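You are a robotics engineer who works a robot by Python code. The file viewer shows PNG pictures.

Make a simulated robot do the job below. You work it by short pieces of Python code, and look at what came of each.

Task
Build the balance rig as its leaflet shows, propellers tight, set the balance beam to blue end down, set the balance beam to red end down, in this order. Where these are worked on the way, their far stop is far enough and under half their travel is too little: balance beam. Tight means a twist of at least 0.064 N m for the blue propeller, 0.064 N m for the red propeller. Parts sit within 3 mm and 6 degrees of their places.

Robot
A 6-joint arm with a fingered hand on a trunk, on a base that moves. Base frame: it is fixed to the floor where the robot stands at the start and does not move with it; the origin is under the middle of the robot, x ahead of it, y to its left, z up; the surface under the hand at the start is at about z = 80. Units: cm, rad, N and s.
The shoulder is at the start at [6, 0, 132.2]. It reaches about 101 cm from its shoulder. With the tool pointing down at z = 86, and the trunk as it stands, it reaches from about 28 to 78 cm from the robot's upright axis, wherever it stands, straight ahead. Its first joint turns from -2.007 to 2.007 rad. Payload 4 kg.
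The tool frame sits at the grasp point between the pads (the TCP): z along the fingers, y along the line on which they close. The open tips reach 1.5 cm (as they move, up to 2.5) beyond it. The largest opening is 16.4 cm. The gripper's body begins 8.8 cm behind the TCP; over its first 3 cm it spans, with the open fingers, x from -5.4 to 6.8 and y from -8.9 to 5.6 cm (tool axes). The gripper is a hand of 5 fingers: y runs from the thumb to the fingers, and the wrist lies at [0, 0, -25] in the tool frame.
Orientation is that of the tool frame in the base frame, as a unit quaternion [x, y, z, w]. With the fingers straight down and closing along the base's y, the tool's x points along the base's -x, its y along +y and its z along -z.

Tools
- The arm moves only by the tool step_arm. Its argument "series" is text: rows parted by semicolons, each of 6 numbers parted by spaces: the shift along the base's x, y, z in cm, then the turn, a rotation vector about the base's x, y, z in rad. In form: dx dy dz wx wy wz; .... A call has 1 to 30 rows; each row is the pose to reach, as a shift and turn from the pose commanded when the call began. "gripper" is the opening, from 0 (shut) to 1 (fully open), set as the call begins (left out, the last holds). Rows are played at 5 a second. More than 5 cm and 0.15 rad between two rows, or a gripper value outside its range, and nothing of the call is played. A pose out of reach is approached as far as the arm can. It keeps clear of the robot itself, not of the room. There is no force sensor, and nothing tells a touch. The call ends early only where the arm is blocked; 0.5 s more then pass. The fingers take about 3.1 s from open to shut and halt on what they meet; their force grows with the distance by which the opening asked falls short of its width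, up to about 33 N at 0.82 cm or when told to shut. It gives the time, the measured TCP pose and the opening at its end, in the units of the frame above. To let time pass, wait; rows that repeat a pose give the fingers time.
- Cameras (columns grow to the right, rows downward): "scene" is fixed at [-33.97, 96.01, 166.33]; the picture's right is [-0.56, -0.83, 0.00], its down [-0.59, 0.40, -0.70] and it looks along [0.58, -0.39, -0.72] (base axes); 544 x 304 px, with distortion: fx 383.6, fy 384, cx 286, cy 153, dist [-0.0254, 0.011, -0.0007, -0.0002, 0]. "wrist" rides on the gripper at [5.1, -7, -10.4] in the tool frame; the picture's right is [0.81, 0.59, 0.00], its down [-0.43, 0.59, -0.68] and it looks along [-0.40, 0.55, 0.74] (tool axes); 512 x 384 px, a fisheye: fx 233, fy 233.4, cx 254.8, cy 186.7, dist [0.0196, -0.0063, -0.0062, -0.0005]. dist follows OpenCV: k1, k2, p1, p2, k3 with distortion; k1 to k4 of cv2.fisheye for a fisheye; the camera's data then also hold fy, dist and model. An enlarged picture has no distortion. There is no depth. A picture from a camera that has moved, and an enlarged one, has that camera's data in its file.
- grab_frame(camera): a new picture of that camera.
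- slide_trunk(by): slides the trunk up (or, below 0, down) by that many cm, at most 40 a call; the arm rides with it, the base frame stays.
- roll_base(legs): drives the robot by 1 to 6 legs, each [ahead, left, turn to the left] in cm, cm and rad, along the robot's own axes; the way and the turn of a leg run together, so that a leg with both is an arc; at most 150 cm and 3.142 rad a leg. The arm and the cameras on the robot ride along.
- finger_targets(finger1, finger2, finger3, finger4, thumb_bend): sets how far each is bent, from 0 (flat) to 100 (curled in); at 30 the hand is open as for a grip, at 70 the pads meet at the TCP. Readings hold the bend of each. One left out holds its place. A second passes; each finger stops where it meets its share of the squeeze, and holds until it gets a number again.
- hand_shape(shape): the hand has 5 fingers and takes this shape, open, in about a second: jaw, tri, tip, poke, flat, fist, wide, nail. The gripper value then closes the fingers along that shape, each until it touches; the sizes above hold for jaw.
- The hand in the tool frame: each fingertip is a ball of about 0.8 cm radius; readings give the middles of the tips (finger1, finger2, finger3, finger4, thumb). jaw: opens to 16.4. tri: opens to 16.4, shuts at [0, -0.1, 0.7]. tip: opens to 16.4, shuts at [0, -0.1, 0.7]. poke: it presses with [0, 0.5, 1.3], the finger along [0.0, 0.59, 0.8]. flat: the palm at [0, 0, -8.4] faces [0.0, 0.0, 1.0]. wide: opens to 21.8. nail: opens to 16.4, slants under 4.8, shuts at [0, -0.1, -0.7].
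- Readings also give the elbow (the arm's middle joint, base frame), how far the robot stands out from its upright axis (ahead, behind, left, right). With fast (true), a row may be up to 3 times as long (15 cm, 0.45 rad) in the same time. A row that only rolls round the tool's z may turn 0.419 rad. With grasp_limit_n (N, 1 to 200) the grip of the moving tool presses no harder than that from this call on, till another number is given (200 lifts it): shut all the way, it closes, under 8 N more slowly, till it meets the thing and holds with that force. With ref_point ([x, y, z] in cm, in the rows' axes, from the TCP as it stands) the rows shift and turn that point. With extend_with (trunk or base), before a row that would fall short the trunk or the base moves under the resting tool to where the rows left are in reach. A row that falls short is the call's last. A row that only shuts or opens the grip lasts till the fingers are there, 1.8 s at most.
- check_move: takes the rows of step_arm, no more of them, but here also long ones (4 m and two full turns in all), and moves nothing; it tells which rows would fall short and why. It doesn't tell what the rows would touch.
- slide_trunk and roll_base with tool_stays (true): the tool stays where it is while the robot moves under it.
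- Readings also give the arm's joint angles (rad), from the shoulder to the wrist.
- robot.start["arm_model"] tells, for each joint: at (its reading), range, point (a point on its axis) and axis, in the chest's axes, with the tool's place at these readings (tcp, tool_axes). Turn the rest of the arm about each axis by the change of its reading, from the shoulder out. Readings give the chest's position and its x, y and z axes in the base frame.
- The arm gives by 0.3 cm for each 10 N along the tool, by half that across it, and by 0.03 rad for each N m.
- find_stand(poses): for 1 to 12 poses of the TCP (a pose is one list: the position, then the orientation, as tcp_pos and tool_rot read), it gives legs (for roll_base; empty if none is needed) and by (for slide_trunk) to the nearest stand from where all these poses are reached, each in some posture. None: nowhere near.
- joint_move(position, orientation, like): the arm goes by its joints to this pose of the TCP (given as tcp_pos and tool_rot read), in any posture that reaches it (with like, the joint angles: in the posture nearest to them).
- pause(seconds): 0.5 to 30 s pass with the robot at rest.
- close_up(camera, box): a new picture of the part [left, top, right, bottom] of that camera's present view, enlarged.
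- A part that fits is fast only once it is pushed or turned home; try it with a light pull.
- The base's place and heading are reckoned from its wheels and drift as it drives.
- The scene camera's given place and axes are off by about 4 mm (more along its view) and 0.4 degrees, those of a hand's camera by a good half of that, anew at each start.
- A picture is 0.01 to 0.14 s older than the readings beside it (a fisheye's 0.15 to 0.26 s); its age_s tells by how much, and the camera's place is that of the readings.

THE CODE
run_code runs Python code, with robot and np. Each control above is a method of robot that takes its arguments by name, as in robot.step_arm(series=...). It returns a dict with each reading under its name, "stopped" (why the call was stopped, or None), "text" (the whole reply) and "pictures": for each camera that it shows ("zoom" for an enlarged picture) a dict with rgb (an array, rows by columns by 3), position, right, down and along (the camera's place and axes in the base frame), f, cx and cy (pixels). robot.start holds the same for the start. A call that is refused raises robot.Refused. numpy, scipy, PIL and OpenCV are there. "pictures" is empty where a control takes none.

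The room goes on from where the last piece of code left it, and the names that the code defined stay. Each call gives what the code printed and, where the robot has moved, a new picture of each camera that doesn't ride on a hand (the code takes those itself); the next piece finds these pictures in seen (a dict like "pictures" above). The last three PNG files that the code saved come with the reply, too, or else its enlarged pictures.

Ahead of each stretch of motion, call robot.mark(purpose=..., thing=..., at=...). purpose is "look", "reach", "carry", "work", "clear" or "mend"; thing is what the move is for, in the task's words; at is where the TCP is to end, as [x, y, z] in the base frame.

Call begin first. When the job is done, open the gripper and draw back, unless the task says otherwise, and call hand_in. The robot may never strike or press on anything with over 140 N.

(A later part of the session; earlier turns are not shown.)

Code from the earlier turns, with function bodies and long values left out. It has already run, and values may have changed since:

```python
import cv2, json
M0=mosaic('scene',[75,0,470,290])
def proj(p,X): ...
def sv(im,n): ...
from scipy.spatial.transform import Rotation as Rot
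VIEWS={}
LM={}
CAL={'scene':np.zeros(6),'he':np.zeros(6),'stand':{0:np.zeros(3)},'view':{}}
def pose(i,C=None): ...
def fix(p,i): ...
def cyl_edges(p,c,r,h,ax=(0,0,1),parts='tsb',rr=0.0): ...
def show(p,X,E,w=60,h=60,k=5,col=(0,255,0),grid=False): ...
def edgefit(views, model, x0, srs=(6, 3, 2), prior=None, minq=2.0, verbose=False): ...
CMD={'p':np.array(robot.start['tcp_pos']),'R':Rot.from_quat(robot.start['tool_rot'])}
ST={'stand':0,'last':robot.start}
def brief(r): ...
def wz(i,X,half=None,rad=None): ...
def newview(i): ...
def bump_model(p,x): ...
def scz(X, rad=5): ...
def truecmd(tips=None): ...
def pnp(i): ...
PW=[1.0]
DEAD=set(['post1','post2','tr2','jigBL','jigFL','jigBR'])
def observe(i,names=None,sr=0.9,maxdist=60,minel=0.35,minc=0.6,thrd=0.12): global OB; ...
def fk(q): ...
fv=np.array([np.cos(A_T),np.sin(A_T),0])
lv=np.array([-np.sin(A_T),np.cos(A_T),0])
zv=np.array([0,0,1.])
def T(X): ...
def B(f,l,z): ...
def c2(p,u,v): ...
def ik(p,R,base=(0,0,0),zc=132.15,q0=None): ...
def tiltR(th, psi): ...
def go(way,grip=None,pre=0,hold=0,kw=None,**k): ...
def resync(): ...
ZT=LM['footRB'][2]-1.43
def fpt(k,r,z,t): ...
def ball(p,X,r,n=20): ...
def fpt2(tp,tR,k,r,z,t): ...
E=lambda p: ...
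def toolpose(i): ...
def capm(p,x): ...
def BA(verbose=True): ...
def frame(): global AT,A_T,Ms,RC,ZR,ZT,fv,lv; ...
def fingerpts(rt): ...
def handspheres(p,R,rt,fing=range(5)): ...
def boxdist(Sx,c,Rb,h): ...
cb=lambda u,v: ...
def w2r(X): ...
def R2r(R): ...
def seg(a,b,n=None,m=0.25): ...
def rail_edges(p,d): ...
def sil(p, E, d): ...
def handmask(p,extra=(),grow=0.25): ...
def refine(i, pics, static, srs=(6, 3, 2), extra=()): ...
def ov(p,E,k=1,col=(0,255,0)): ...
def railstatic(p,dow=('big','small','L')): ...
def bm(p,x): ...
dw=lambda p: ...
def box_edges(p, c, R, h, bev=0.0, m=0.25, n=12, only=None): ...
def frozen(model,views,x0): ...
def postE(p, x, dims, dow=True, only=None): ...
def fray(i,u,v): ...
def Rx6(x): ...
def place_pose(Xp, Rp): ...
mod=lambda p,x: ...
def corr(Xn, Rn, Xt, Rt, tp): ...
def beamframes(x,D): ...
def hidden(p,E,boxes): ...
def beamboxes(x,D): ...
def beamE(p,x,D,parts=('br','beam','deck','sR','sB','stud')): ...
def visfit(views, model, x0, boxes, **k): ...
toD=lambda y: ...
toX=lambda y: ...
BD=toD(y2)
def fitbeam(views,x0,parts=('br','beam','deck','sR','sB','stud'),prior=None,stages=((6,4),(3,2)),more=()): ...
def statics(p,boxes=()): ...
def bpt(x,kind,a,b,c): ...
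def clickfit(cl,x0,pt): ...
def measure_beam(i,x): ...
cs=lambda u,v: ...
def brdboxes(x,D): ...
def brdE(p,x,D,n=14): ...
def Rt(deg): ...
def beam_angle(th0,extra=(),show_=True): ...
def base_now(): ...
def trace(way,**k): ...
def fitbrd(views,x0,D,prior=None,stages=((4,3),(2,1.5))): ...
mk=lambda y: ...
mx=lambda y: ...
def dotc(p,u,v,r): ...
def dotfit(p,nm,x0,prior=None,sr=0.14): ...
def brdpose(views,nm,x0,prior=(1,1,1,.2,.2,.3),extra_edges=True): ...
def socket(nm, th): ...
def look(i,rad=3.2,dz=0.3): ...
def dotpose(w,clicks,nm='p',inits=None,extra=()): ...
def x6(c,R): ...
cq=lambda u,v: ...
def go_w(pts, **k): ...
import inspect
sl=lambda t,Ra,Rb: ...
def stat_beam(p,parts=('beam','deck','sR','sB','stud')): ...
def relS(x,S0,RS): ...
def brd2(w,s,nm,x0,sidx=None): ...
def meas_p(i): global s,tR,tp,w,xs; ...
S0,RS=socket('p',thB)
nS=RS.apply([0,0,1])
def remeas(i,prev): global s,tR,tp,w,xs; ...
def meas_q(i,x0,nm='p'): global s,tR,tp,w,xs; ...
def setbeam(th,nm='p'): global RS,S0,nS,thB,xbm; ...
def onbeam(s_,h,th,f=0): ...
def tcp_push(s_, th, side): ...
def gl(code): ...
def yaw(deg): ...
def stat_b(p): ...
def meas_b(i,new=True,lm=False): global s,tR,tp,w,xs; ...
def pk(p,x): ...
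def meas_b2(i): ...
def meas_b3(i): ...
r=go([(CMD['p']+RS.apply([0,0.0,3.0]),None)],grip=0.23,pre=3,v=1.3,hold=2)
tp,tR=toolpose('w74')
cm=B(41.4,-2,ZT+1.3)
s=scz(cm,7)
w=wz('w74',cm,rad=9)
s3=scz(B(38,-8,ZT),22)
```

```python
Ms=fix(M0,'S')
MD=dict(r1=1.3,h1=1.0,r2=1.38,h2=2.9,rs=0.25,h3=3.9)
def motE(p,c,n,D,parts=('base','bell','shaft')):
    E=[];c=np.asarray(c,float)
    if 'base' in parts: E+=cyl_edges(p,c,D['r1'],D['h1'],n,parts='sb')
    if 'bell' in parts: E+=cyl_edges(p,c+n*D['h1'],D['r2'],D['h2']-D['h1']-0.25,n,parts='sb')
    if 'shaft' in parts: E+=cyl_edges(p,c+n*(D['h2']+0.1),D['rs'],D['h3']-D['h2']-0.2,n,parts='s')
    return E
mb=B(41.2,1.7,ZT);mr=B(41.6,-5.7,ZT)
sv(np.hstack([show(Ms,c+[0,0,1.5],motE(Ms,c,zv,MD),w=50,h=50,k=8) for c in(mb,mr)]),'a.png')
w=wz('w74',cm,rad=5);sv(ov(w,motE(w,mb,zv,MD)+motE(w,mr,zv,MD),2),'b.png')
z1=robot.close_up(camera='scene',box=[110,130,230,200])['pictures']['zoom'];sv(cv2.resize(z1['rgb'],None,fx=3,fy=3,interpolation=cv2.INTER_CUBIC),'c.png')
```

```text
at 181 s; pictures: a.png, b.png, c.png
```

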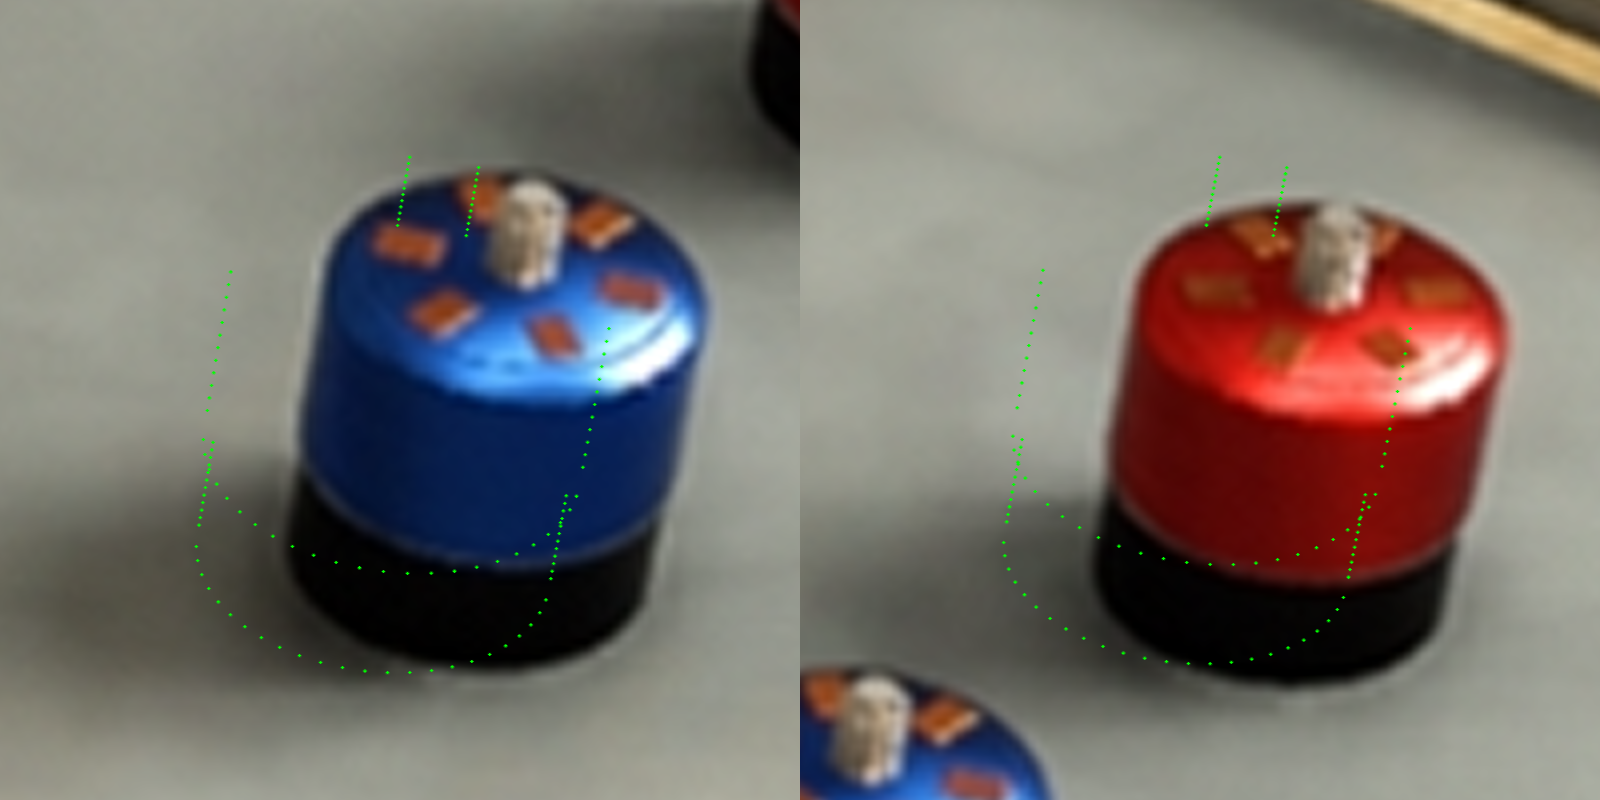

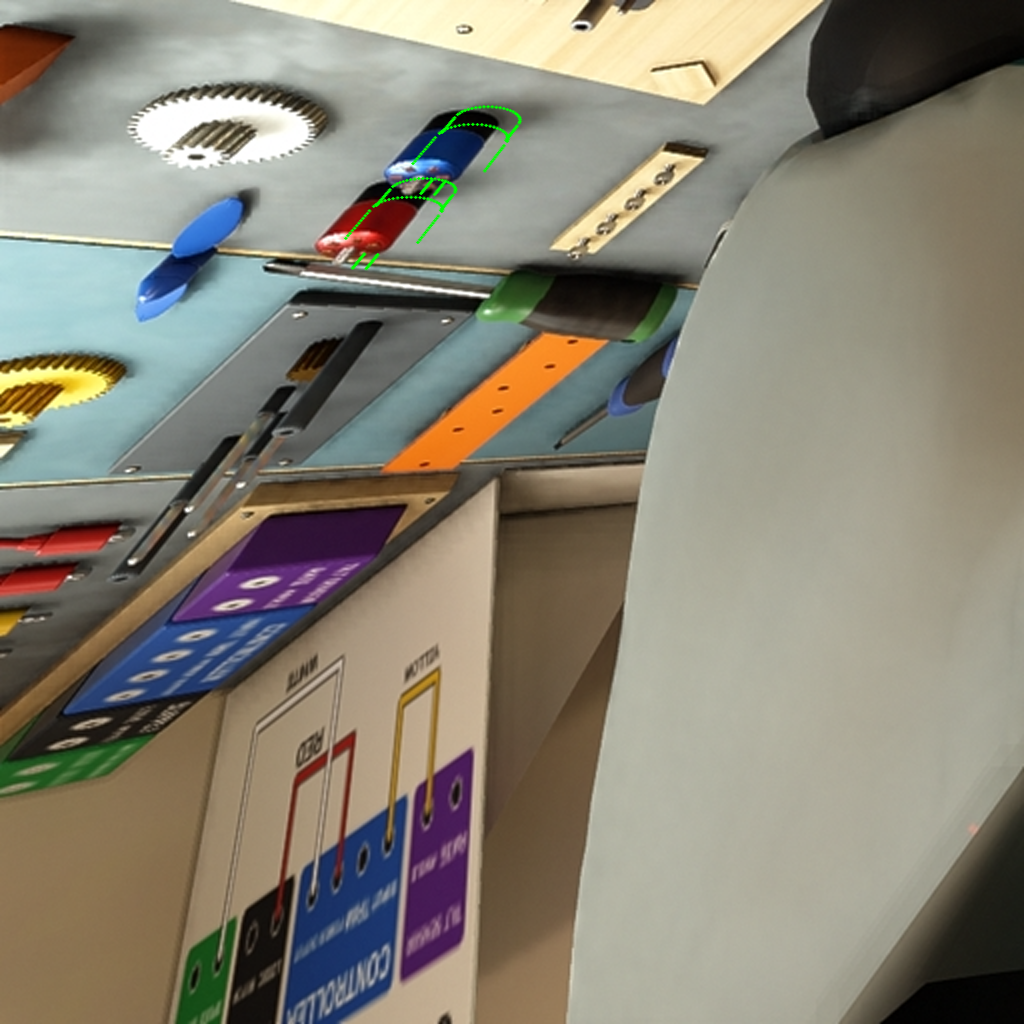

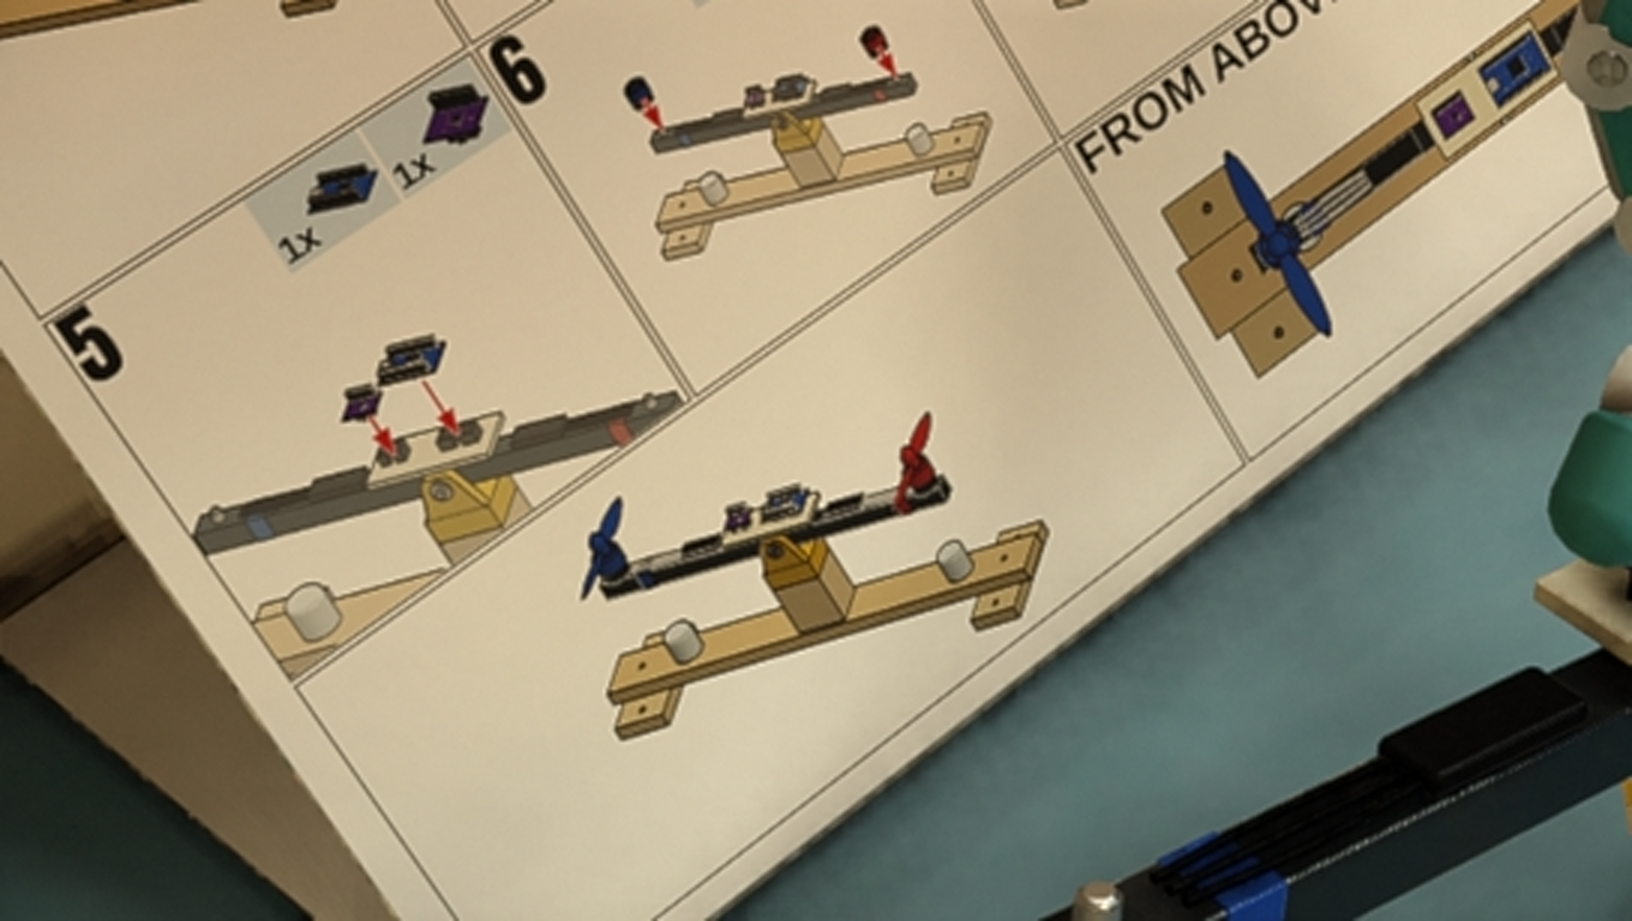

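```python
def subp(p,X,h=90):
    c=proj(p,X).round().astype(int);q=dict(p);q['rgb']=np.ascontiguousarray(p['rgb'][c[1]-h:c[1]+h,c[0]-h:c[0]+h]);q['cx']=p['cx']-(c[0]-h);q['cy']=p['cy']-(c[1]-h);q.pop('mask',None);return q
mb=B(40.5,1.55,ZT);mr=B(40.8,-5.75,ZT)
Sb,Sr=subp(Ms,mb+[0,0,1.5]),subp(Ms,mr+[0,0,1.5])
def mod(p,x):
    D=dict(MD,r1=x[4],h1=x[5],r2=x[6]);c=np.array([x[0],x[1],ZT]) if p is Sb else np.array([x[2],x[3],ZT]);return motE(p,c,zv,D,('base','bell'))
x=edgefit([Sb,Sr],mod,[*mb[:2],*mr[:2],1.3,1.0,1.38],srs=(8,5,3,2),verbose=True)
mb=np.array([x[0],x[1],ZT]);mr=np.array([x[2],x[3],ZT]);MD.update(r1=x[4],h1=x[5],r2=x[6],h2=2.8,h3=3.65);print(T(mb),T(mr),MD)
def motF(p,c,n,D): return motE(p,c,n,D)+cyl_edges(p,c,D['r2']-.2,D['h2'],n,parts='tT')+cyl_edges(p,c,D['rs'],D['h3'],n,parts='tT')
sv(np.hstack([show(Ms,c+[0,0,1.5],motF(Ms,c,zv,MD),w=50,h=50,k=8) for c in(mb,mr)]),'a.png')
sv(ov(w,motE(w,mb,zv,MD)+motE(w,mr,zv,MD),2),'b.png')
# plan view of the neighbourhood from the start picture
g=np.stack(np.meshgrid(np.arange(-25,15,.04)[::-1],np.arange(22,60,.04)[::-1]),-1);Pw=g[...,1:2]*fv+g[...,0:1]*lv+B(0,0,ZT+0.5)
U=proj(Ms,Pw.reshape(-1,3)).reshape(*g.shape[:2],2).astype(np.float32);im=cv2.remap(Ms['rgb'],U[...,0],U[...,1],cv2.INTER_LINEAR)
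for a in range(-20,15,5): cv2.putText(im,str(a),(int((15-a)/.04)-8,15),0,.5,(255,255,0),1)
for a in range(25,60,5): cv2.putText(im,str(a),(2,int((60-a)/.04)+5),0,.5,(255,255,0),1)
sv(im,'c.png')
```

```text
fit [38.604 12.886 40.899  6.102  1.334  0.987  1.371] rms 0.53
[40.679  1.233 80.026] [40.925 -5.924 80.026] {'r1': np.float64(1.3339491125756522), 'h1': np.float64(0.9871751792079352), 'r2': np.float64(1.370770226332301), 'h2': 2.8, 'rs': 0.25, 'h3': 3.65}
at 181 s; pictures: a.png, b.png, c.png
```

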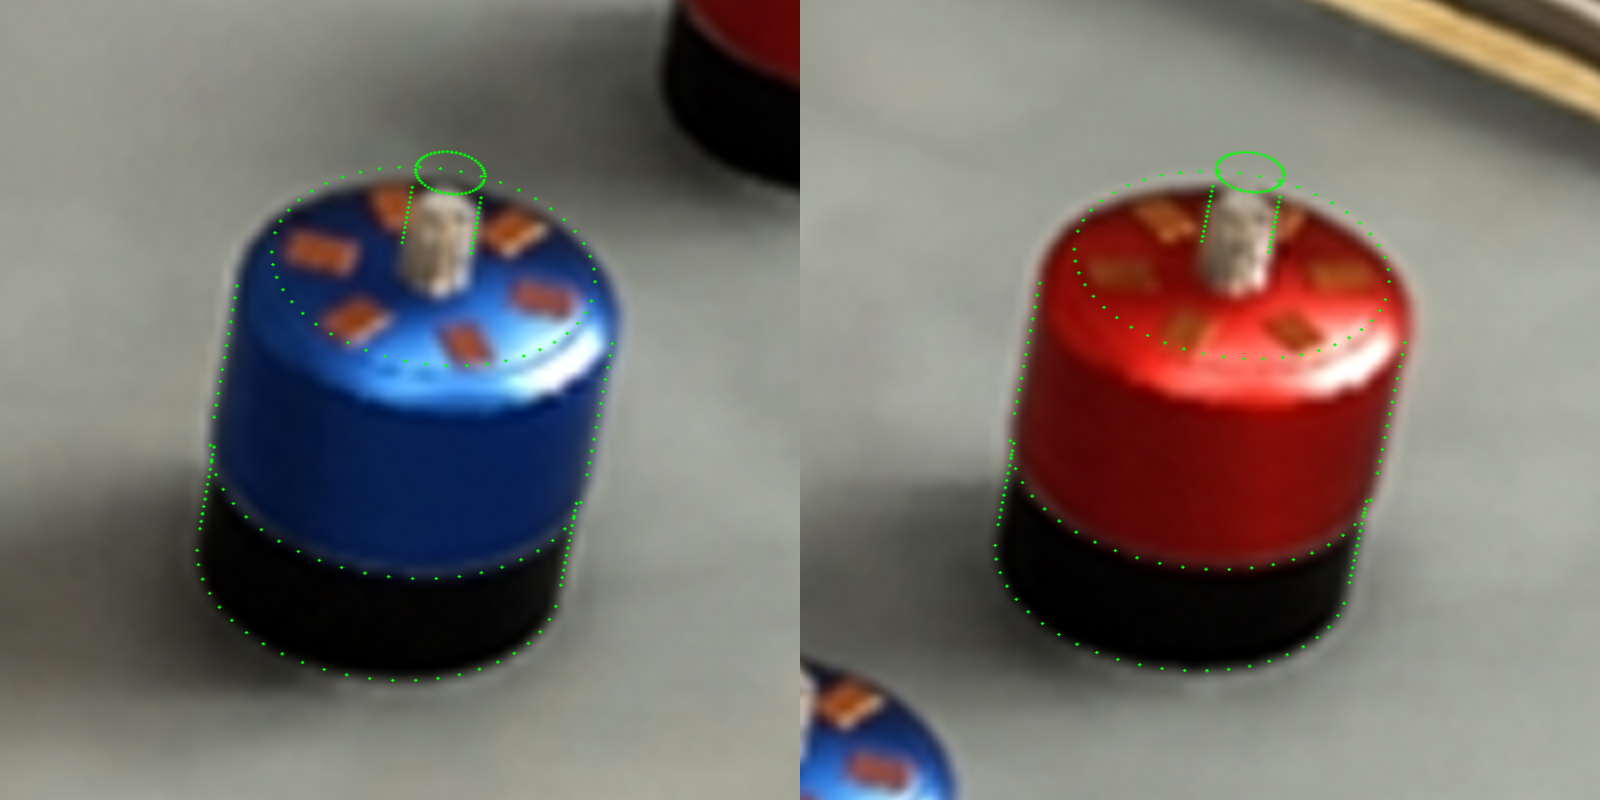

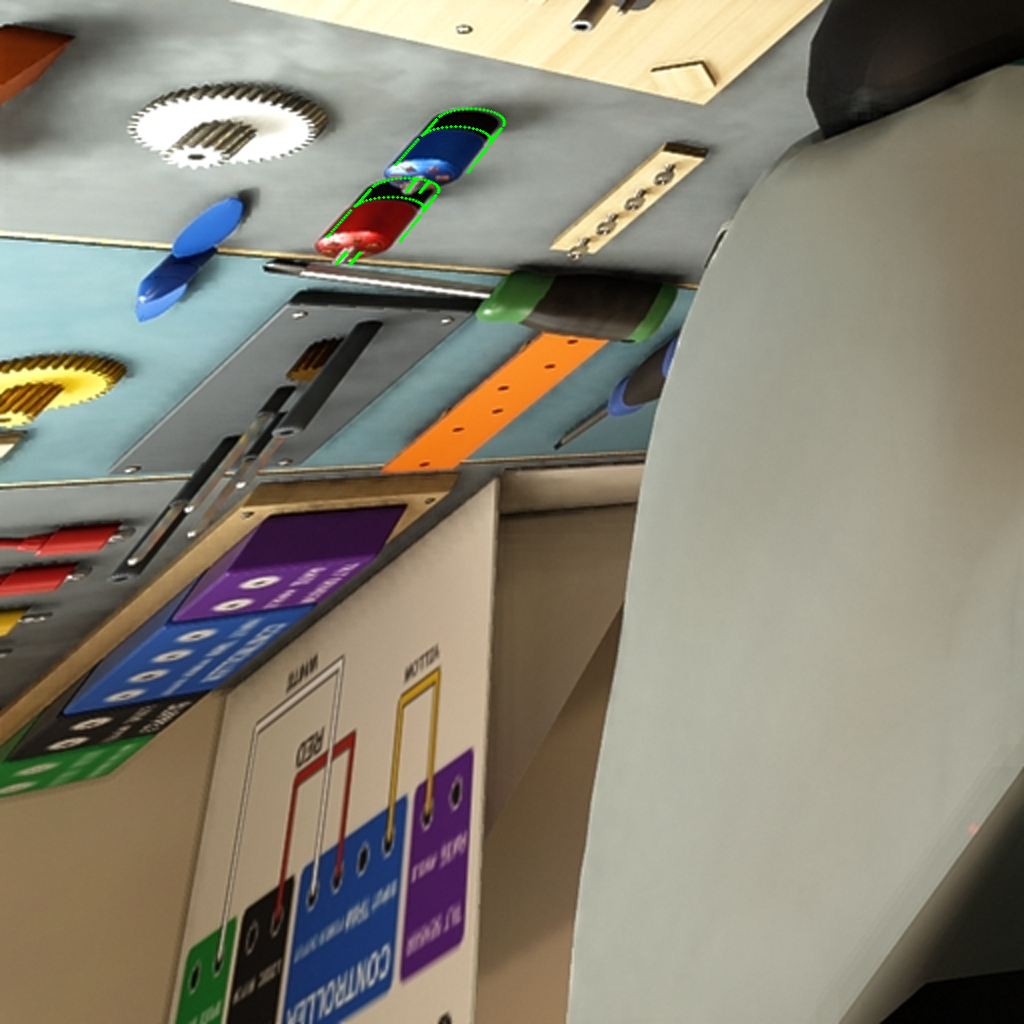

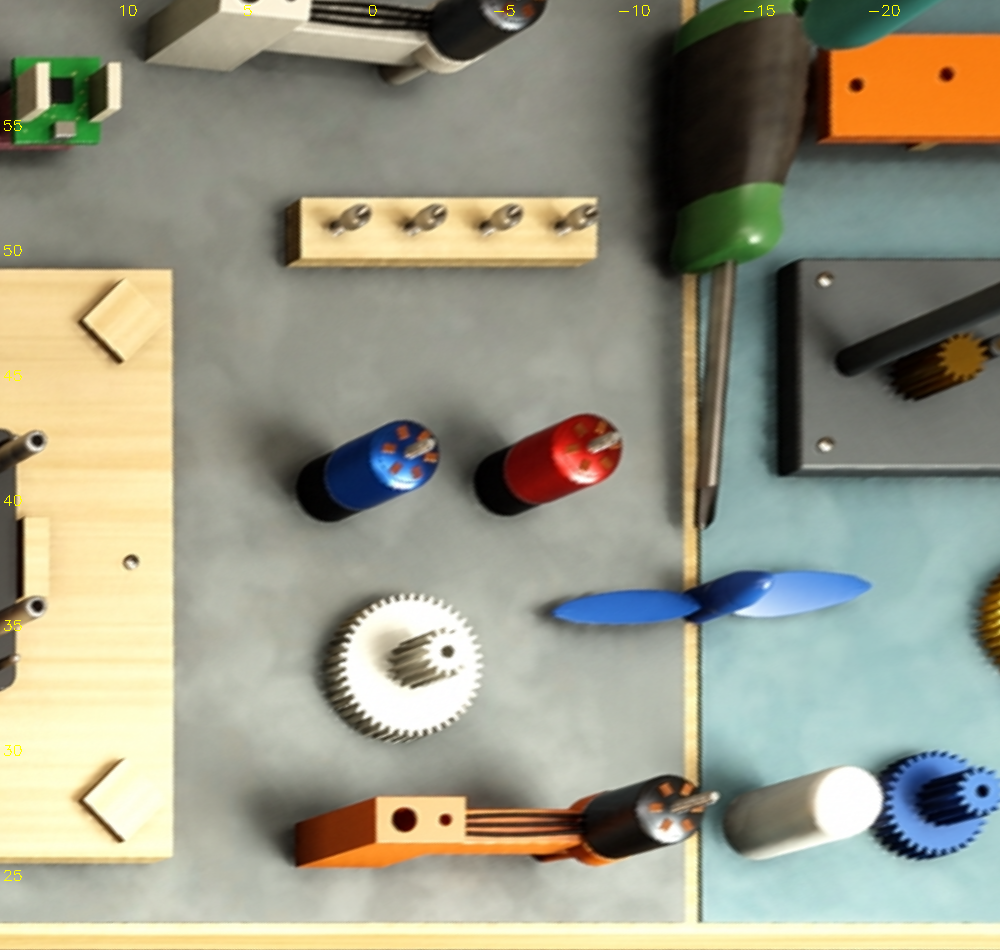

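```python
MD.update(h2=2.68,h3=3.4)
psM=-25;RM=yaw(psM);gM=mr+[0,0,2.55]
robot.mark(purpose='reach',thing='red motor',at=[float(a) for a in gM])
r=robot.hand_shape(shape='jaw');brief(r)
Rc0=CMD['R']
way=[(B(44,48,99.5),sl(.3,Rc0,RM)),(B(45,22,96),sl(.8,Rc0,RM)),(mr+[0,0,10]+2*lv,RM),(gM+[0,0,3.5],RM),(gM,RM)]
trace(way,v=4.2)
r=go(way,grip=0.27,v=4.2,hold=2);print(r['fingertips'])
ST['wv']='w75';newview('w75');im=observe('w75');tp,tR=toolpose('w75');print('tp',T(tp),T(gM))
w=wz('w75',mr+[0,0,1.7],rad=3);sv(ov(w,motF(w,mr,zv,MD),2),'a.png');sv(im,'b.png')
sv(cv2.resize(VIEWS['w75']['rgb'],None,fx=2,fy=2,interpolation=cv2.INTER_CUBIC),'c.png')
```

```text
t 182.3 tcp [25.6, 65.16, 98.47] err [ 0.154 -0.002  0.072] [ 3.466 -3.117 -1.714] open 15.61 stopped None
  q [-1.107, 0.635, 0.0, 2.135, 1.145, 0.265, -0.281] bend [30.0, 31.0, 31.0, 30.0, 32.0] chest [3.24, 19.1, 132.13]
1 [43.2 54.8 98.4] [-1.104  0.641  2.128  1.096  0.274 -0.246] 0.0
2 [43.3 53.8 98.6] [-1.09   0.63   2.139  1.04   0.28  -0.239] 0.0
3 [43.5 52.3 98.8] [-1.066  0.613  2.156  0.949  0.292 -0.231] 0.0
4 [43.7 50.1 99.2] [-1.033  0.589  2.179  0.829  0.307 -0.225] 0.0
5 [44.  46.9 99.3] [-0.984  0.564  2.217  0.731  0.316 -0.267] 0.0
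6 [44.2 43.  98.8] [-0.916  0.548  2.269  0.701  0.305 -0.38 ] 0.0
7 [44.3 39.  98.3] [-0.839  0.539  2.317  0.67   0.289 -0.498] 0.0
8 [44.5 35.  97.7] [-0.756  0.534  2.358  0.627  0.269 -0.61 ] 0.0
9 [44.7 31.  97.2] [-0.666  0.534  2.391  0.571  0.246 -0.713] 0.0
10 [44.8 26.9 96.7] [-0.57   0.538  2.417  0.499  0.22  -0.806] 0.0
11 [44.9 22.9 96.1] [-0.469  0.548  2.435  0.418  0.191 -0.891] 0.0
12 [44.5 19.  95.3] [-0.359  0.566  2.453  0.392  0.155 -1.016] 0.0
13 [43.9 15.1 94.4] [-0.24   0.592  2.464 -2.745 -0.119  1.975] 0.0
14 [43.3 11.2 93.5] [-0.116  0.622  2.461  0.38   0.089 -1.3  ] 0.0
15 [42.7  7.2 92.6] [ 0.008  0.654  2.445  0.325  0.067 -1.395] 0.0
16 [42.1  3.3 91.7] [ 0.129  0.689  2.417  0.212  0.053 -1.428] 0.0
17 [41.5 -0.6 90.8] [ 0.244  0.724  2.377  0.061  0.049 -1.418] 0.0
18 [41.  -3.9 89.2] [ 0.333  0.782  2.32  -0.039  0.04  -1.426] 0.0
19 [40.9 -5.4 86.6] [ 0.371  0.869  2.259 -0.156  0.014 -1.349] 0.0
20 [40.9 -5.9 84.4] [ 0.383  0.938  2.214  0.214 -0.011 -1.731] 0.0
21 [40.9 -5.9 83. ] [ 0.383  0.981  2.189  0.079 -0.028 -1.596] 0.0
22 [40.9 -5.9 82.6] [ 0.383  0.995  2.18   0.066 -0.034 -1.583] 0.0
would fall short: row 21 (row 21: the arm can't take that pose from this posture; short by 1.3 cm and 0.0 rad; another posture of the arm reaches the last pose; with extend_with the robot looks for a place from which the rows are in reach)
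fingertips at the last pose, as now bent (base frame): [[31.9, 7.2, 81.9], [39.2, 14.9, 81.9], [48.7, 10.4, 81.9], [47.5, -0.1, 82.0], [37.1, -2.1, 81.8]]
Traceback (most recent call last):
  File "code146", line 8, in <module>
    r=go(way,grip=0.27,v=4.2,hold=2);print(r['fingertips'])
  File "code29", line 8, in go
    assert c['text'].startswith('every row is in reach'),c['text']
           ~~~~~~~~~~~~~~~~~~~~^^^^^^^^^^^^^^^^^^^^^^^^^
AssertionError: would fall short: row 21 (row 21: the arm can't take that pose from this posture; short by 1.3 cm and 0.0 rad; another posture of the arm reaches the last pose; with extend_with the robot looks for a place from which the rows are in reach)
fingertips at the last pose, as now bent (base frame): [[31.9, 7.2, 81.9], [39.2, 14.9, 81.9], [48.7, 10.4, 81.9], [47.5, -0.1, 82.0], [37.1, -2.1, 81.8]]
at 182 s; pictures: scene
```

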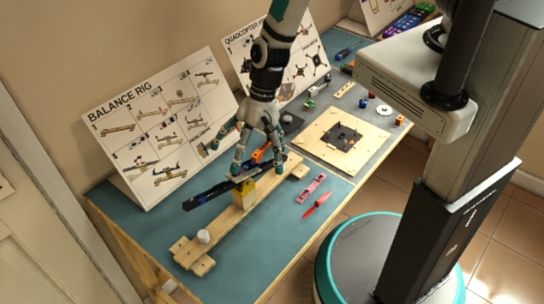

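```python
way=[(B(44.5,42,99.5),yaw(-55)),(B(45.5,22,96),RM),(mr+[0,0,10]+2*lv,RM),(gM+[0,0,3.5],RM),(gM,RM)]
trace(way,v=4.2)
print(robot.start['arm_model'])
```

```text
1 [43.2 54.7 98.4] [-1.106  0.641  2.127  1.076  0.272 -0.223] 0.0
2 [43.3 53.7 98.5] [-1.097  0.631  2.133  0.962  0.275 -0.146] 0.0
3 [43.4 52.  98.7] [-1.082  0.615  2.145  0.782  0.285 -0.027] 0.0
4 [43.7 49.6 98.9] [-1.063  0.594  2.16   0.554  0.304  0.115] 0.0
5 [44.  46.6 99.1] [-1.041  0.571  2.18   0.312  0.335  0.251] 0.0
6 [44.3 43.6 99.4] [-1.021  0.551  2.203  0.104  0.368  0.352] 0.0
7 [44.6 40.1 99.1] [-0.972  0.534  2.249  0.004  0.36   0.307] 0.0
8 [44.8 36.  98.5] [-0.884  0.524  2.312 -0.002  0.308  0.118] 0.0
9 [45.  31.9 97.7] [-0.783  0.523  2.363 -0.003  0.258 -0.089] 0.0
10 [45.2 27.8 97. ] [-0.672  0.529  2.402 -0.005  0.213 -0.306] 0.0
11 [45.4 23.7 96.3] [-0.552  0.541  2.427 -0.007  0.174 -0.527] 0.0
12 [45.1 19.7 95.5] [-0.429  0.56   2.45  -0.011  0.133 -0.694] 0.0
13 [44.4 15.7 94.5] [-0.3    0.585  2.467 -0.019  0.091 -0.816] 0.0
14 [43.7 11.7 93.6] [-0.165  0.615  2.469 -0.032  0.058 -0.937] 0.0
15 [43.   7.7 92.7] [-0.029  0.649  2.455 -0.053  0.038 -1.053] 0.0
16 [42.3  3.7 91.8] [ 0.105  0.684  2.427 -0.068  0.032 -1.171] 0.0
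17 [41.6 -0.3 90.9] [ 0.23   0.721  2.384 -0.059  0.037 -1.306] 0.0
18 [41.  -3.8 89.3] [ 0.33   0.778  2.324 -0.057  0.039 -1.407] 0.0
19 [40.9 -5.4 86.7] [ 0.37   0.866  2.261 -0.145  0.015 -1.36 ] 0.0
20 [40.9 -5.9 84.5] [ 0.383  0.937  2.214  0.226 -0.01  -1.742] 0.0
21 [40.9 -5.9 83. ] [ 0.383  0.981  2.189  0.08  -0.028 -1.597] 0.0
22 [40.9 -5.9 82.6] [ 0.383  0.995  2.18   0.066 -0.034 -1.583] 0.0
would fall short: row 21 (row 21: the arm can't take that pose from this posture; short by 1.3 cm and 0.0 rad; another posture of the arm reaches the last pose; with extend_with the robot looks for a place from which the rows are in reach)
fingertips at the last pose, as now bent (base frame): [[31.9, 7.2, 81.9], [39.2, 14.9, 81.9], [48.7, 10.4, 81.9], [47.5, -0.1, 82.0], [37.1, -2.1, 81.8]]
{'at': [-0.75957, 0.43738, 0.0, 2.01428, 0.00122, 0.68906, -0.8121], 'range': [[-1.95477, 1.95477], [-0.31416, 2.70526], [0.0, 0.0], [0.03491, 2.56563], [-2.86234, 2.86234], [-1.41372, 1.41372], [-3.00197, 3.00197]], 'point': [[5.89, -0.25, -9.96], [5.88, -0.27, 0.04], [9.12, 2.79, 9.63], [19.24, 12.38, 30.38], [27.4, 20.14, 22.91], [40.1, 32.23, 1.74], [40.11, 32.25, -5.26]], 'axis': [[0.0009, 0.0021, -1.0], [-0.6886, 0.7251, 0.0009], [0.0, 0.0, 0.0], [-0.6886, 0.7251, 0.0009], [0.4622, 0.4398, -0.77], [-0.688, 0.7257, 0.0016], [0.001, 0.0031, -1.0]], 'slides': [False, False, False, False, False, False, False], 'tcp': [40.13, 32.31, -23.26], 'tool_axes': [[-1.0, 0.0, -0.001], [0.0, 1.0, 0.0031], [0.001, 0.0031, -1.0]]}
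at 182 s; pictures: scene
```

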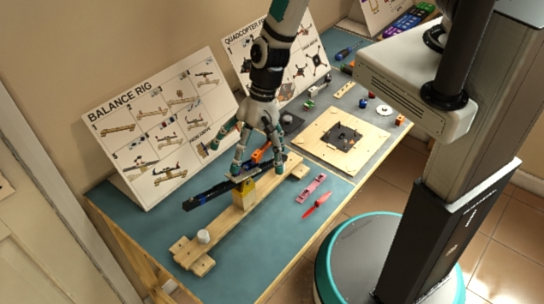

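```python
print(CAL['stand'])
def stud(side,th,h=0): return onbeam(side*16.78,BD['bh']+h,th)
POS={'rmot':(mr+[0,0,2.55],yaw(-25)),'rmotU':(mr+[0,0,12],yaw(-25)),'bmot':(mb+[0,0,2.55],yaw(-25)),'bprop':(B(36,-13,ZT+2),yaw(-25)),'rprop':(B(28.3,46.8,ZT+2),yaw(-73)),'rpropU':(B(30,46,ZT+12),yaw(-73)),
 'rend':(stud(-1,-19.9,2.55),tiltR(-19.9,-25)),'rendP':(stud(-1,-19.9,6),tiltR(-19.9,-25)),'bendU':(stud(1,-19.9,4),tiltR(-19.9,-25)),'bend':(stud(1,20.7,2.55),tiltR(20.7,-25)),'bendP':(stud(1,20.7,7),tiltR(20.7,-25))}
for b_,zc in [((-6,31,0),132.15),((-9,30,0),132.15),((-9,30,0),124),((-12,30,0),126),((-12,33,0),126)]:
    print(b_,zc,T([b_[0],b_[1],0]).round(1))
    for n_,(p_,R_) in POS.items():
        q_,e_=ik(p_,R_,b_,zc,-0.5);print('   ',n_,q_.round(2),round(e_,2))
sv(cv2.resize(robot.start['pictures']['scene']['rgb'],None,fx=2.5,fy=2.5,interpolation=cv2.INTER_CUBIC),'a.png')
sv(cv2.resize(VIEWS['w51']['rgb'],None,fx=2,fy=2,interpolation=cv2.INTER_CUBIC),'b.png')
print(ST['last']['text'])
```

```text
{0: array([0., 0., 0.]), 1: array([-0.032,  0.19 ,  0.   ])}
(-6, 31, 0) 132.15 [ 3.2 31.4  0. ]
    rmot [ 0.54  1.08  1.78 -0.01  0.28 -1.67] 0.0
    rmotU [ 0.54  0.84  1.91 -0.01  0.39 -1.67] 0.0
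    bmot [ 0.43  1.03  1.95 -0.01  0.16 -1.55] 0.0
    bprop [ 0.71  1.12  1.68 -0.01  0.34 -1.84] 0.0
    rprop [-1.02  1.03  2.36  0.   -0.24  0.72] 0.0
    rpropU [-0.95  0.67  2.52  0.01 -0.04  0.65] 0.0
    rend [-0.43  0.81  2.27 -1.59 -0.34  0.9 ] 0.0
    rendP [-0.39  0.71  2.32  1.36  0.35 -2.08] 0.0
    bendU [-1.1   0.64  1.93  0.66  0.39 -0.62] 0.0
    bend [-1.31  1.25  1.13 -0.21  1.09  0.31] 0.0
    bendP [-1.33  1.2   1.11 -0.2   1.16  0.3 ] 0.0
(-9, 30, 0) 132.15 [ 0.  31.3  0. ]
    rmot [ 0.49  1.1   1.71 -0.01  0.33 -1.62] 0.0
    rmotU [ 0.49  0.87  1.84 -0.01  0.43 -1.62] 0.0
    bmot [ 0.39  1.05  1.87 -0.01  0.21 -1.51] 0.0
    bprop [ 0.66  1.14  1.62 -0.01  0.38 -1.79] 0.0
    rprop [-0.95  1.02  2.31  0.   -0.18  0.65] 0.0
    rpropU [-0.89  0.67  2.45 -0.04  0.02  0.63] 0.0
    rend [-0.42  0.83  2.19  1.35  0.35 -2.04] 0.0
    rendP [-0.39  0.73  2.23  1.19  0.37 -1.9 ] 0.0
    bendU [-1.06  0.68  1.85  0.61  0.44 -0.61] 0.0
    bend [-1.28  1.3   1.02 -0.22  1.14  0.26] 0.0
    bendP [-1.29  1.25  1.   -0.21  1.21  0.26] 0.0
(-9, 30, 0) 124 [ 0.  31.3  0. ]
    rmot [ 0.49  0.9   1.83 -0.01  0.42 -1.62] 0.0
    rmotU [ 0.49  0.68  1.9  -0.    0.56 -1.62] 0.0
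    bmot [ 0.38  0.84  1.99 -0.01  0.31 -1.51] 0.0
    bprop [ 0.66  0.94  1.74 -0.    0.46 -1.79] 0.0
    rprop [-0.95  0.74  2.45  0.01 -0.04  0.64] 0.0
    rpropU [-0.89  0.37  2.54 -0.    0.23  0.6 ] 0.0
    rend [-0.42  0.59  2.28  1.    0.41 -1.66] 0.0
    rendP [-0.39  0.49  2.31  0.86  0.46 -1.54] 0.0
    bendU [-1.06  0.52  1.86  0.47  0.57 -0.45] 0.0
    bend [-1.28  1.13  1.13 -0.21  1.2   0.25] 0.0
    bendP [-1.29  1.09  1.08 -0.2   1.28  0.24] 0.0
(-12, 30, 0) 126 [-2.9 32.2  0. ]
    rmot [ 0.47  0.99  1.71 -0.01  0.45 -1.6 ] 0.0
    rmotU [ 0.47  0.77  1.8  -0.    0.58 -1.6 ] 0.0
    bmot [ 0.36  0.92  1.88 -0.01  0.35 -1.49] 0.0
    bprop [ 0.62  1.03  1.63 -0.    0.49 -1.75] 0.0
    rprop [-0.87  0.81  2.37  0.02 -0.04  0.55] 0.0
    rpropU [-0.82  0.47  2.47 -0.    0.21  0.52] 0.0
    rend [-0.39  0.68  2.18  0.96  0.43 -1.65] 0.0
    rendP [-0.36  0.58  2.21  0.84  0.47 -1.55] 0.0
    bendU [-1.01  0.59  1.8   0.49  0.57 -0.52] 0.0
    bend [-1.23  1.2   1.05 -0.22  1.2   0.21] 0.0
    bendP [-1.25  1.16  1.01 -0.21  1.28  0.21] 0.0
(-12, 33, 0) 126 [-2.  35.1  0. ]
    rmot [ 0.52  1.01  1.65 -0.    0.48 -1.65] 0.0
    rmotU [ 0.52  0.79  1.74 -0.    0.61 -1.65] 0.0
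    bmot [ 0.42  0.93  1.84 -0.01  0.37 -1.55] 0.0
    bprop [ 0.67  1.06  1.56 -0.    0.53 -1.8 ] 0.0
    rprop [-0.8   0.81  2.43  0.01 -0.09  0.49] 0.0
    rpropU [-0.75  0.45  2.53 -0.01  0.17  0.45] 0.0
    rend [-0.32  0.66  2.21  0.95  0.43 -1.72] 0.0
    rendP [-0.29  0.57  2.24  0.83  0.48 -1.61] 0.0
    bendU [-0.98  0.54  1.89  0.53  0.55 -0.59] 0.0
    bend [-1.22  1.11  1.22 -0.24  1.12  0.22] 0.0
    bendP [-1.23  1.07  1.18 -0.23  1.2   0.21] 0.0
time: 182.3
tcp_pos: [25.6, 65.16, 98.47]
tool_rot: [0.589, 0.789, 0.102, -0.142]
opening: 15.61
shape: jaw
bend: [30.0, 31.0, 31.0, 30.0, 32.0]
fingertips: [[8.61, -2.79, 0.75], [5.21, 7.18, 0.65], [-5.19, 7.16, 0.72], [-8.5, -2.73, 0.52], [-0.03, -9.03, 0.68]]
joint angles: [-1.107, 0.635, 0.0, 2.135, 1.145, 0.265, -0.281]
elbow: [19.78, 40.33, 158.33]
trunk travel left (down, up): [-85.0, 14.0]
robot x, y, heading: [2.96, 18.86, 0.0]
stands out: [32.0, 32.4, 55.0, 30.8]
chest position: [3.24, 19.1, 132.13]
chest axes: [[1.0, 0.0005, -0.0005], [-0.0005, 1.0, -0.0026], [0.0005, 0.0026, 1.0]]
at 182 s; pictures: a.png, b.png
```

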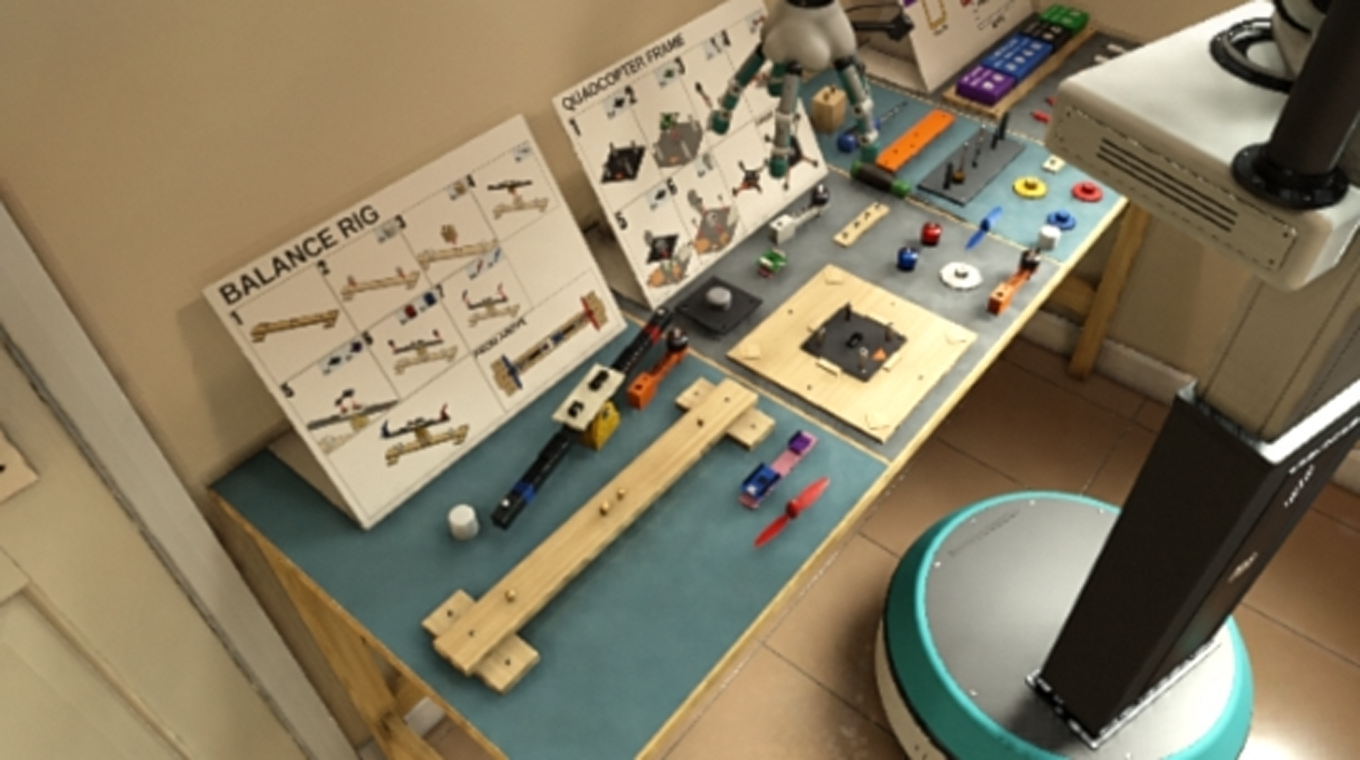

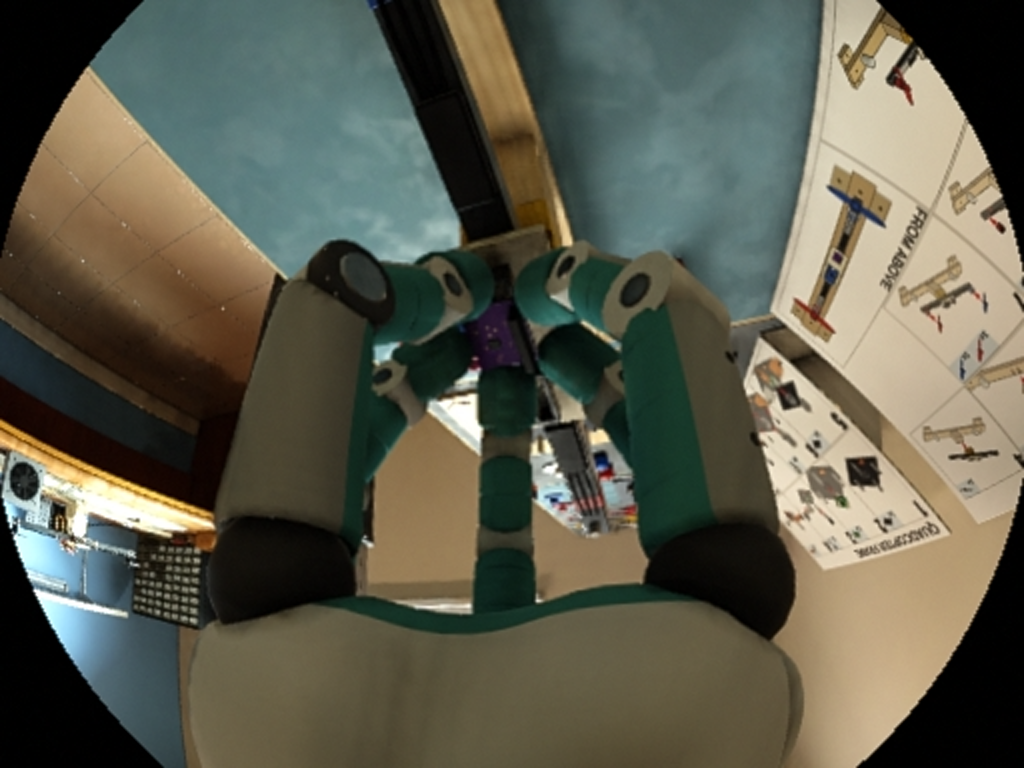

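```python
def fray(i,u,v):
    pos,R=pose(i);K=np.array([[233,0,254.8],[0,233.4,186.7],[0,0,1]]);a=(u-254.8)/233;b=(v-186.7)/233.4;td=np.hypot(a,b);t=td
    for _ in range(20): t=td/(1+0.0196*t**2-0.0063*t**4-0.0062*t**6-0.0005*t**8)
    return pos,R@np.array([np.sin(t)*a/td,np.sin(t)*b/td,np.cos(t)])
for u,v in [(5,328),(60,352),(130,385),(200,414),(15,440),(120,490)]:
    o,d=fray('w51',u/2,v/2);print(u,v,T(o+d*(0-o[2])/d[2]).round(0),T(d).round(2))
```

```text
5 328 [-224.   46.    0.] [-0.93 -0.1  -0.36]
60 352 [-207.   12.    0.] [-0.9  -0.23 -0.37]
130 385 [-195.  -32.    0.] [-0.85 -0.38 -0.37]
200 414 [-182.  -77.    0.] [-0.78 -0.52 -0.36]
15 440 [-469.  -34.    0.] [-0.96 -0.2  -0.19]
120 490 [-477. -178.    0.] [-0.89 -0.43 -0.18]
at 182 s; pictures: none, as the robot has not moved
```

```python
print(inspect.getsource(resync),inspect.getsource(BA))
r=robot.roll_base(legs=[[-12,11,0]],tool_stays=True);print(r['text'])
ST['last']=r;ST['stand']=2;CAL['stand'][2]=CAL['stand'][1].copy()
```

```text
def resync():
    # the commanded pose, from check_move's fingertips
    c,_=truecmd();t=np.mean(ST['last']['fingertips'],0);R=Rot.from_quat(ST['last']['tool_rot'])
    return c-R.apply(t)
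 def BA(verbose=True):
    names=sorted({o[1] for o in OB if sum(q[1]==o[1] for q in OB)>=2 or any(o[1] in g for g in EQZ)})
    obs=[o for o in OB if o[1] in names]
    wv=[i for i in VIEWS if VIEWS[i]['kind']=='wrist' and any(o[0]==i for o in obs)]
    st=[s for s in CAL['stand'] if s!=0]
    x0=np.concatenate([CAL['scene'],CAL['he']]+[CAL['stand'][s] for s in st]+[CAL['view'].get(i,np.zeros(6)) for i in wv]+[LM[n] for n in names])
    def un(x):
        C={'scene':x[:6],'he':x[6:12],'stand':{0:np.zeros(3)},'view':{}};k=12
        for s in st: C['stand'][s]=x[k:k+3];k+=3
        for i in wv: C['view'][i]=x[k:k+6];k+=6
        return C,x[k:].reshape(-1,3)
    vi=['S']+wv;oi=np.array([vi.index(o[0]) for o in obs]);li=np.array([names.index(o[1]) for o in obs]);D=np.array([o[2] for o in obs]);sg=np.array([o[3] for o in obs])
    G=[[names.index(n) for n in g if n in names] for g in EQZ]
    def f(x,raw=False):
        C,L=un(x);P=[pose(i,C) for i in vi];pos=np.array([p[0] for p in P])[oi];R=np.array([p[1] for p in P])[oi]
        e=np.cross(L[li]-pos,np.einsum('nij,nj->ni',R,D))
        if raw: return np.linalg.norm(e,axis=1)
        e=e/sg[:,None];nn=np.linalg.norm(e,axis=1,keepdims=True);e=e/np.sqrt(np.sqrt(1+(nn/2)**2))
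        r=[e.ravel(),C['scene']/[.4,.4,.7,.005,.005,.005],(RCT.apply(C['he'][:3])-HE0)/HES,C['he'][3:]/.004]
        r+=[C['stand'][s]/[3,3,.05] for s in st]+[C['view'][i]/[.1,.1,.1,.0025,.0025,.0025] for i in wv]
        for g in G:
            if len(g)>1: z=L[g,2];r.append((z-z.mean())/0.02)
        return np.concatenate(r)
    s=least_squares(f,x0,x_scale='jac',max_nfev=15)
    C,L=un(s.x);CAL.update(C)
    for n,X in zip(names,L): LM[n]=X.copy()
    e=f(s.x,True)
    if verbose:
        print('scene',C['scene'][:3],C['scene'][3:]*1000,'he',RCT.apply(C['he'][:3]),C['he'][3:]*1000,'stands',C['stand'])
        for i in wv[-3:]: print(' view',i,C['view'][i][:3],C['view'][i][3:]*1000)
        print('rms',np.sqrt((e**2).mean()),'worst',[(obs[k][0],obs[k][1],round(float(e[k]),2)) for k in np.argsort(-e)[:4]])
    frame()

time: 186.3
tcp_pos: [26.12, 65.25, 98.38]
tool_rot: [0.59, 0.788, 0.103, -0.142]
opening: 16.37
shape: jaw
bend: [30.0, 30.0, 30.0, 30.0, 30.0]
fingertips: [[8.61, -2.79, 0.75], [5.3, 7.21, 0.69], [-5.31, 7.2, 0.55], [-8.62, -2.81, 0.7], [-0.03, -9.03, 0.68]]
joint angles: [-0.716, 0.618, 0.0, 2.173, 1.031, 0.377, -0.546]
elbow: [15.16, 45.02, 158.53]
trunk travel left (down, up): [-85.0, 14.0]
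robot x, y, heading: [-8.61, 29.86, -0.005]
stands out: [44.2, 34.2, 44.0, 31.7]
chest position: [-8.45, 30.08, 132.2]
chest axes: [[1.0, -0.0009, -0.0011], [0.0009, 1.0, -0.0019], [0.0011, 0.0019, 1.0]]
at 186 s; pictures: scene
```

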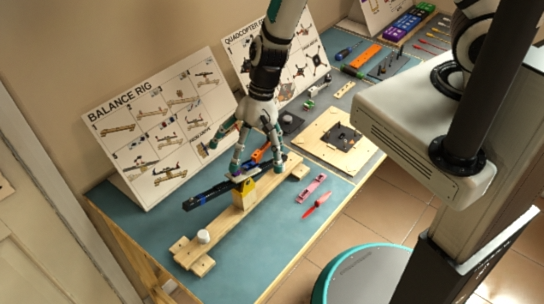

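```python
pn=resync();print(pn,CMD['p'],r['tcp_pos'],(Rot.from_quat(r['tool_rot'])*CMD['R'].inv()).as_rotvec())
CMD['p']=pn
ST['wv']='w75';newview('w75');PW[0]=5;im=observe('w75',sr=1.5,maxdist=80,minel=0.3);PW[0]=1;sv(im,'a.png')
tp,tR=toolpose('w75');print(tp,CMD['p'],(tR*CMD['R'].inv()).as_rotvec())
```

```text
[25.929 65.331 98.456] [25.446 65.162 98.398] [26.12, 65.25, 98.38] [ 0.005 -0.004 -0.005]
pnp w75 [-0.021  0.007 -0.03 ] [-1.594  0.99   0.822] {'oh1': 0.02, 'oh2': 0.02, 'railL': 0.06, 'jsF': 0.02, 'gW': 0.09, 'jsL': 0.02, 'jsR': 0.06}
[25.976 65.562 98.417] [25.929 65.331 98.456] [ 0.002 -0.002 -0.003]
at 186 s; pictures: scene, a.png
```

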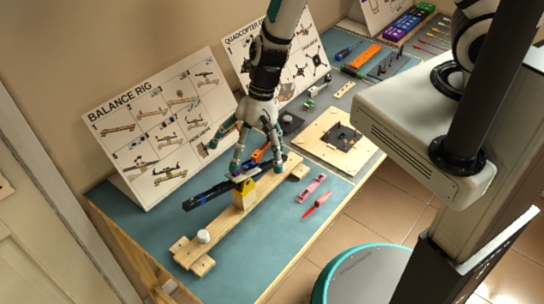

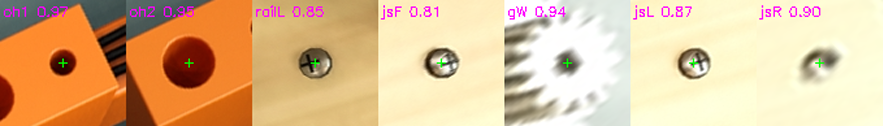

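```python
def base_now():
    c=ST['last']['chest position'];return (c[0],c[1],0),c[2]
ST['off']=np.array([0,0.2,-0.05])
robot.mark(purpose='reach',thing='red motor',at=[float(a) for a in gM])
Rc0=CMD['R']
way=[(B(43,45,99),sl(.4,Rc0,RM)),(B(42,20,95.5),RM),(mr+[0,0,9.5]+2*lv,RM),(gM+[0,0,3.5],RM),(gM,RM)]
r=go_w(way,grip=0.27,v=4.2,hold=2);print(r['fingertips'])
ST['wv']='w76';newview('w76');im=observe('w76');tp,tR=toolpose('w76');print('tp',T(tp),T(gM))
w=wz('w76',mr+[0,0,1.7],rad=3);sv(ov(w,motF(w,mr,zv,MD),2),'a.png');sv(im,'b.png')
sv(cv2.resize(VIEWS['w76']['rgb'],None,fx=2,fy=2,interpolation=cv2.INTER_CUBIC),'c.png')
```

```text
t 191.7 tcp [40.97, 5.69, 82.57] err [ 0.071 -0.212 -0.056] [ 5.86  -1.299  0.731] open 4.28 stopped None
  q [0.506, 1.098, 0.0, 1.721, 0.017, 0.325, -1.658] bend [60.0, 59.0, 60.0, 59.0, 60.0] chest [-8.35, 29.79, 132.15]
[[2.85, -0.92, 0.71], [1.69, 2.36, 0.56], [-1.68, 2.42, 0.6], [-2.86, -0.94, 0.65], [-0.03, -2.97, 0.67]]
pnp w76 [-0.072 -0.167  0.064] [-3.535  2.783  0.351] {'op2': 0.01, 'op3': 0.02, 'gW': 0.0, 'gs3': 0.02}
tp [40.85  -6.151 82.492] [40.925 -5.924 82.576]
at 192 s; pictures: scene, a.png, b.png, c.png
```

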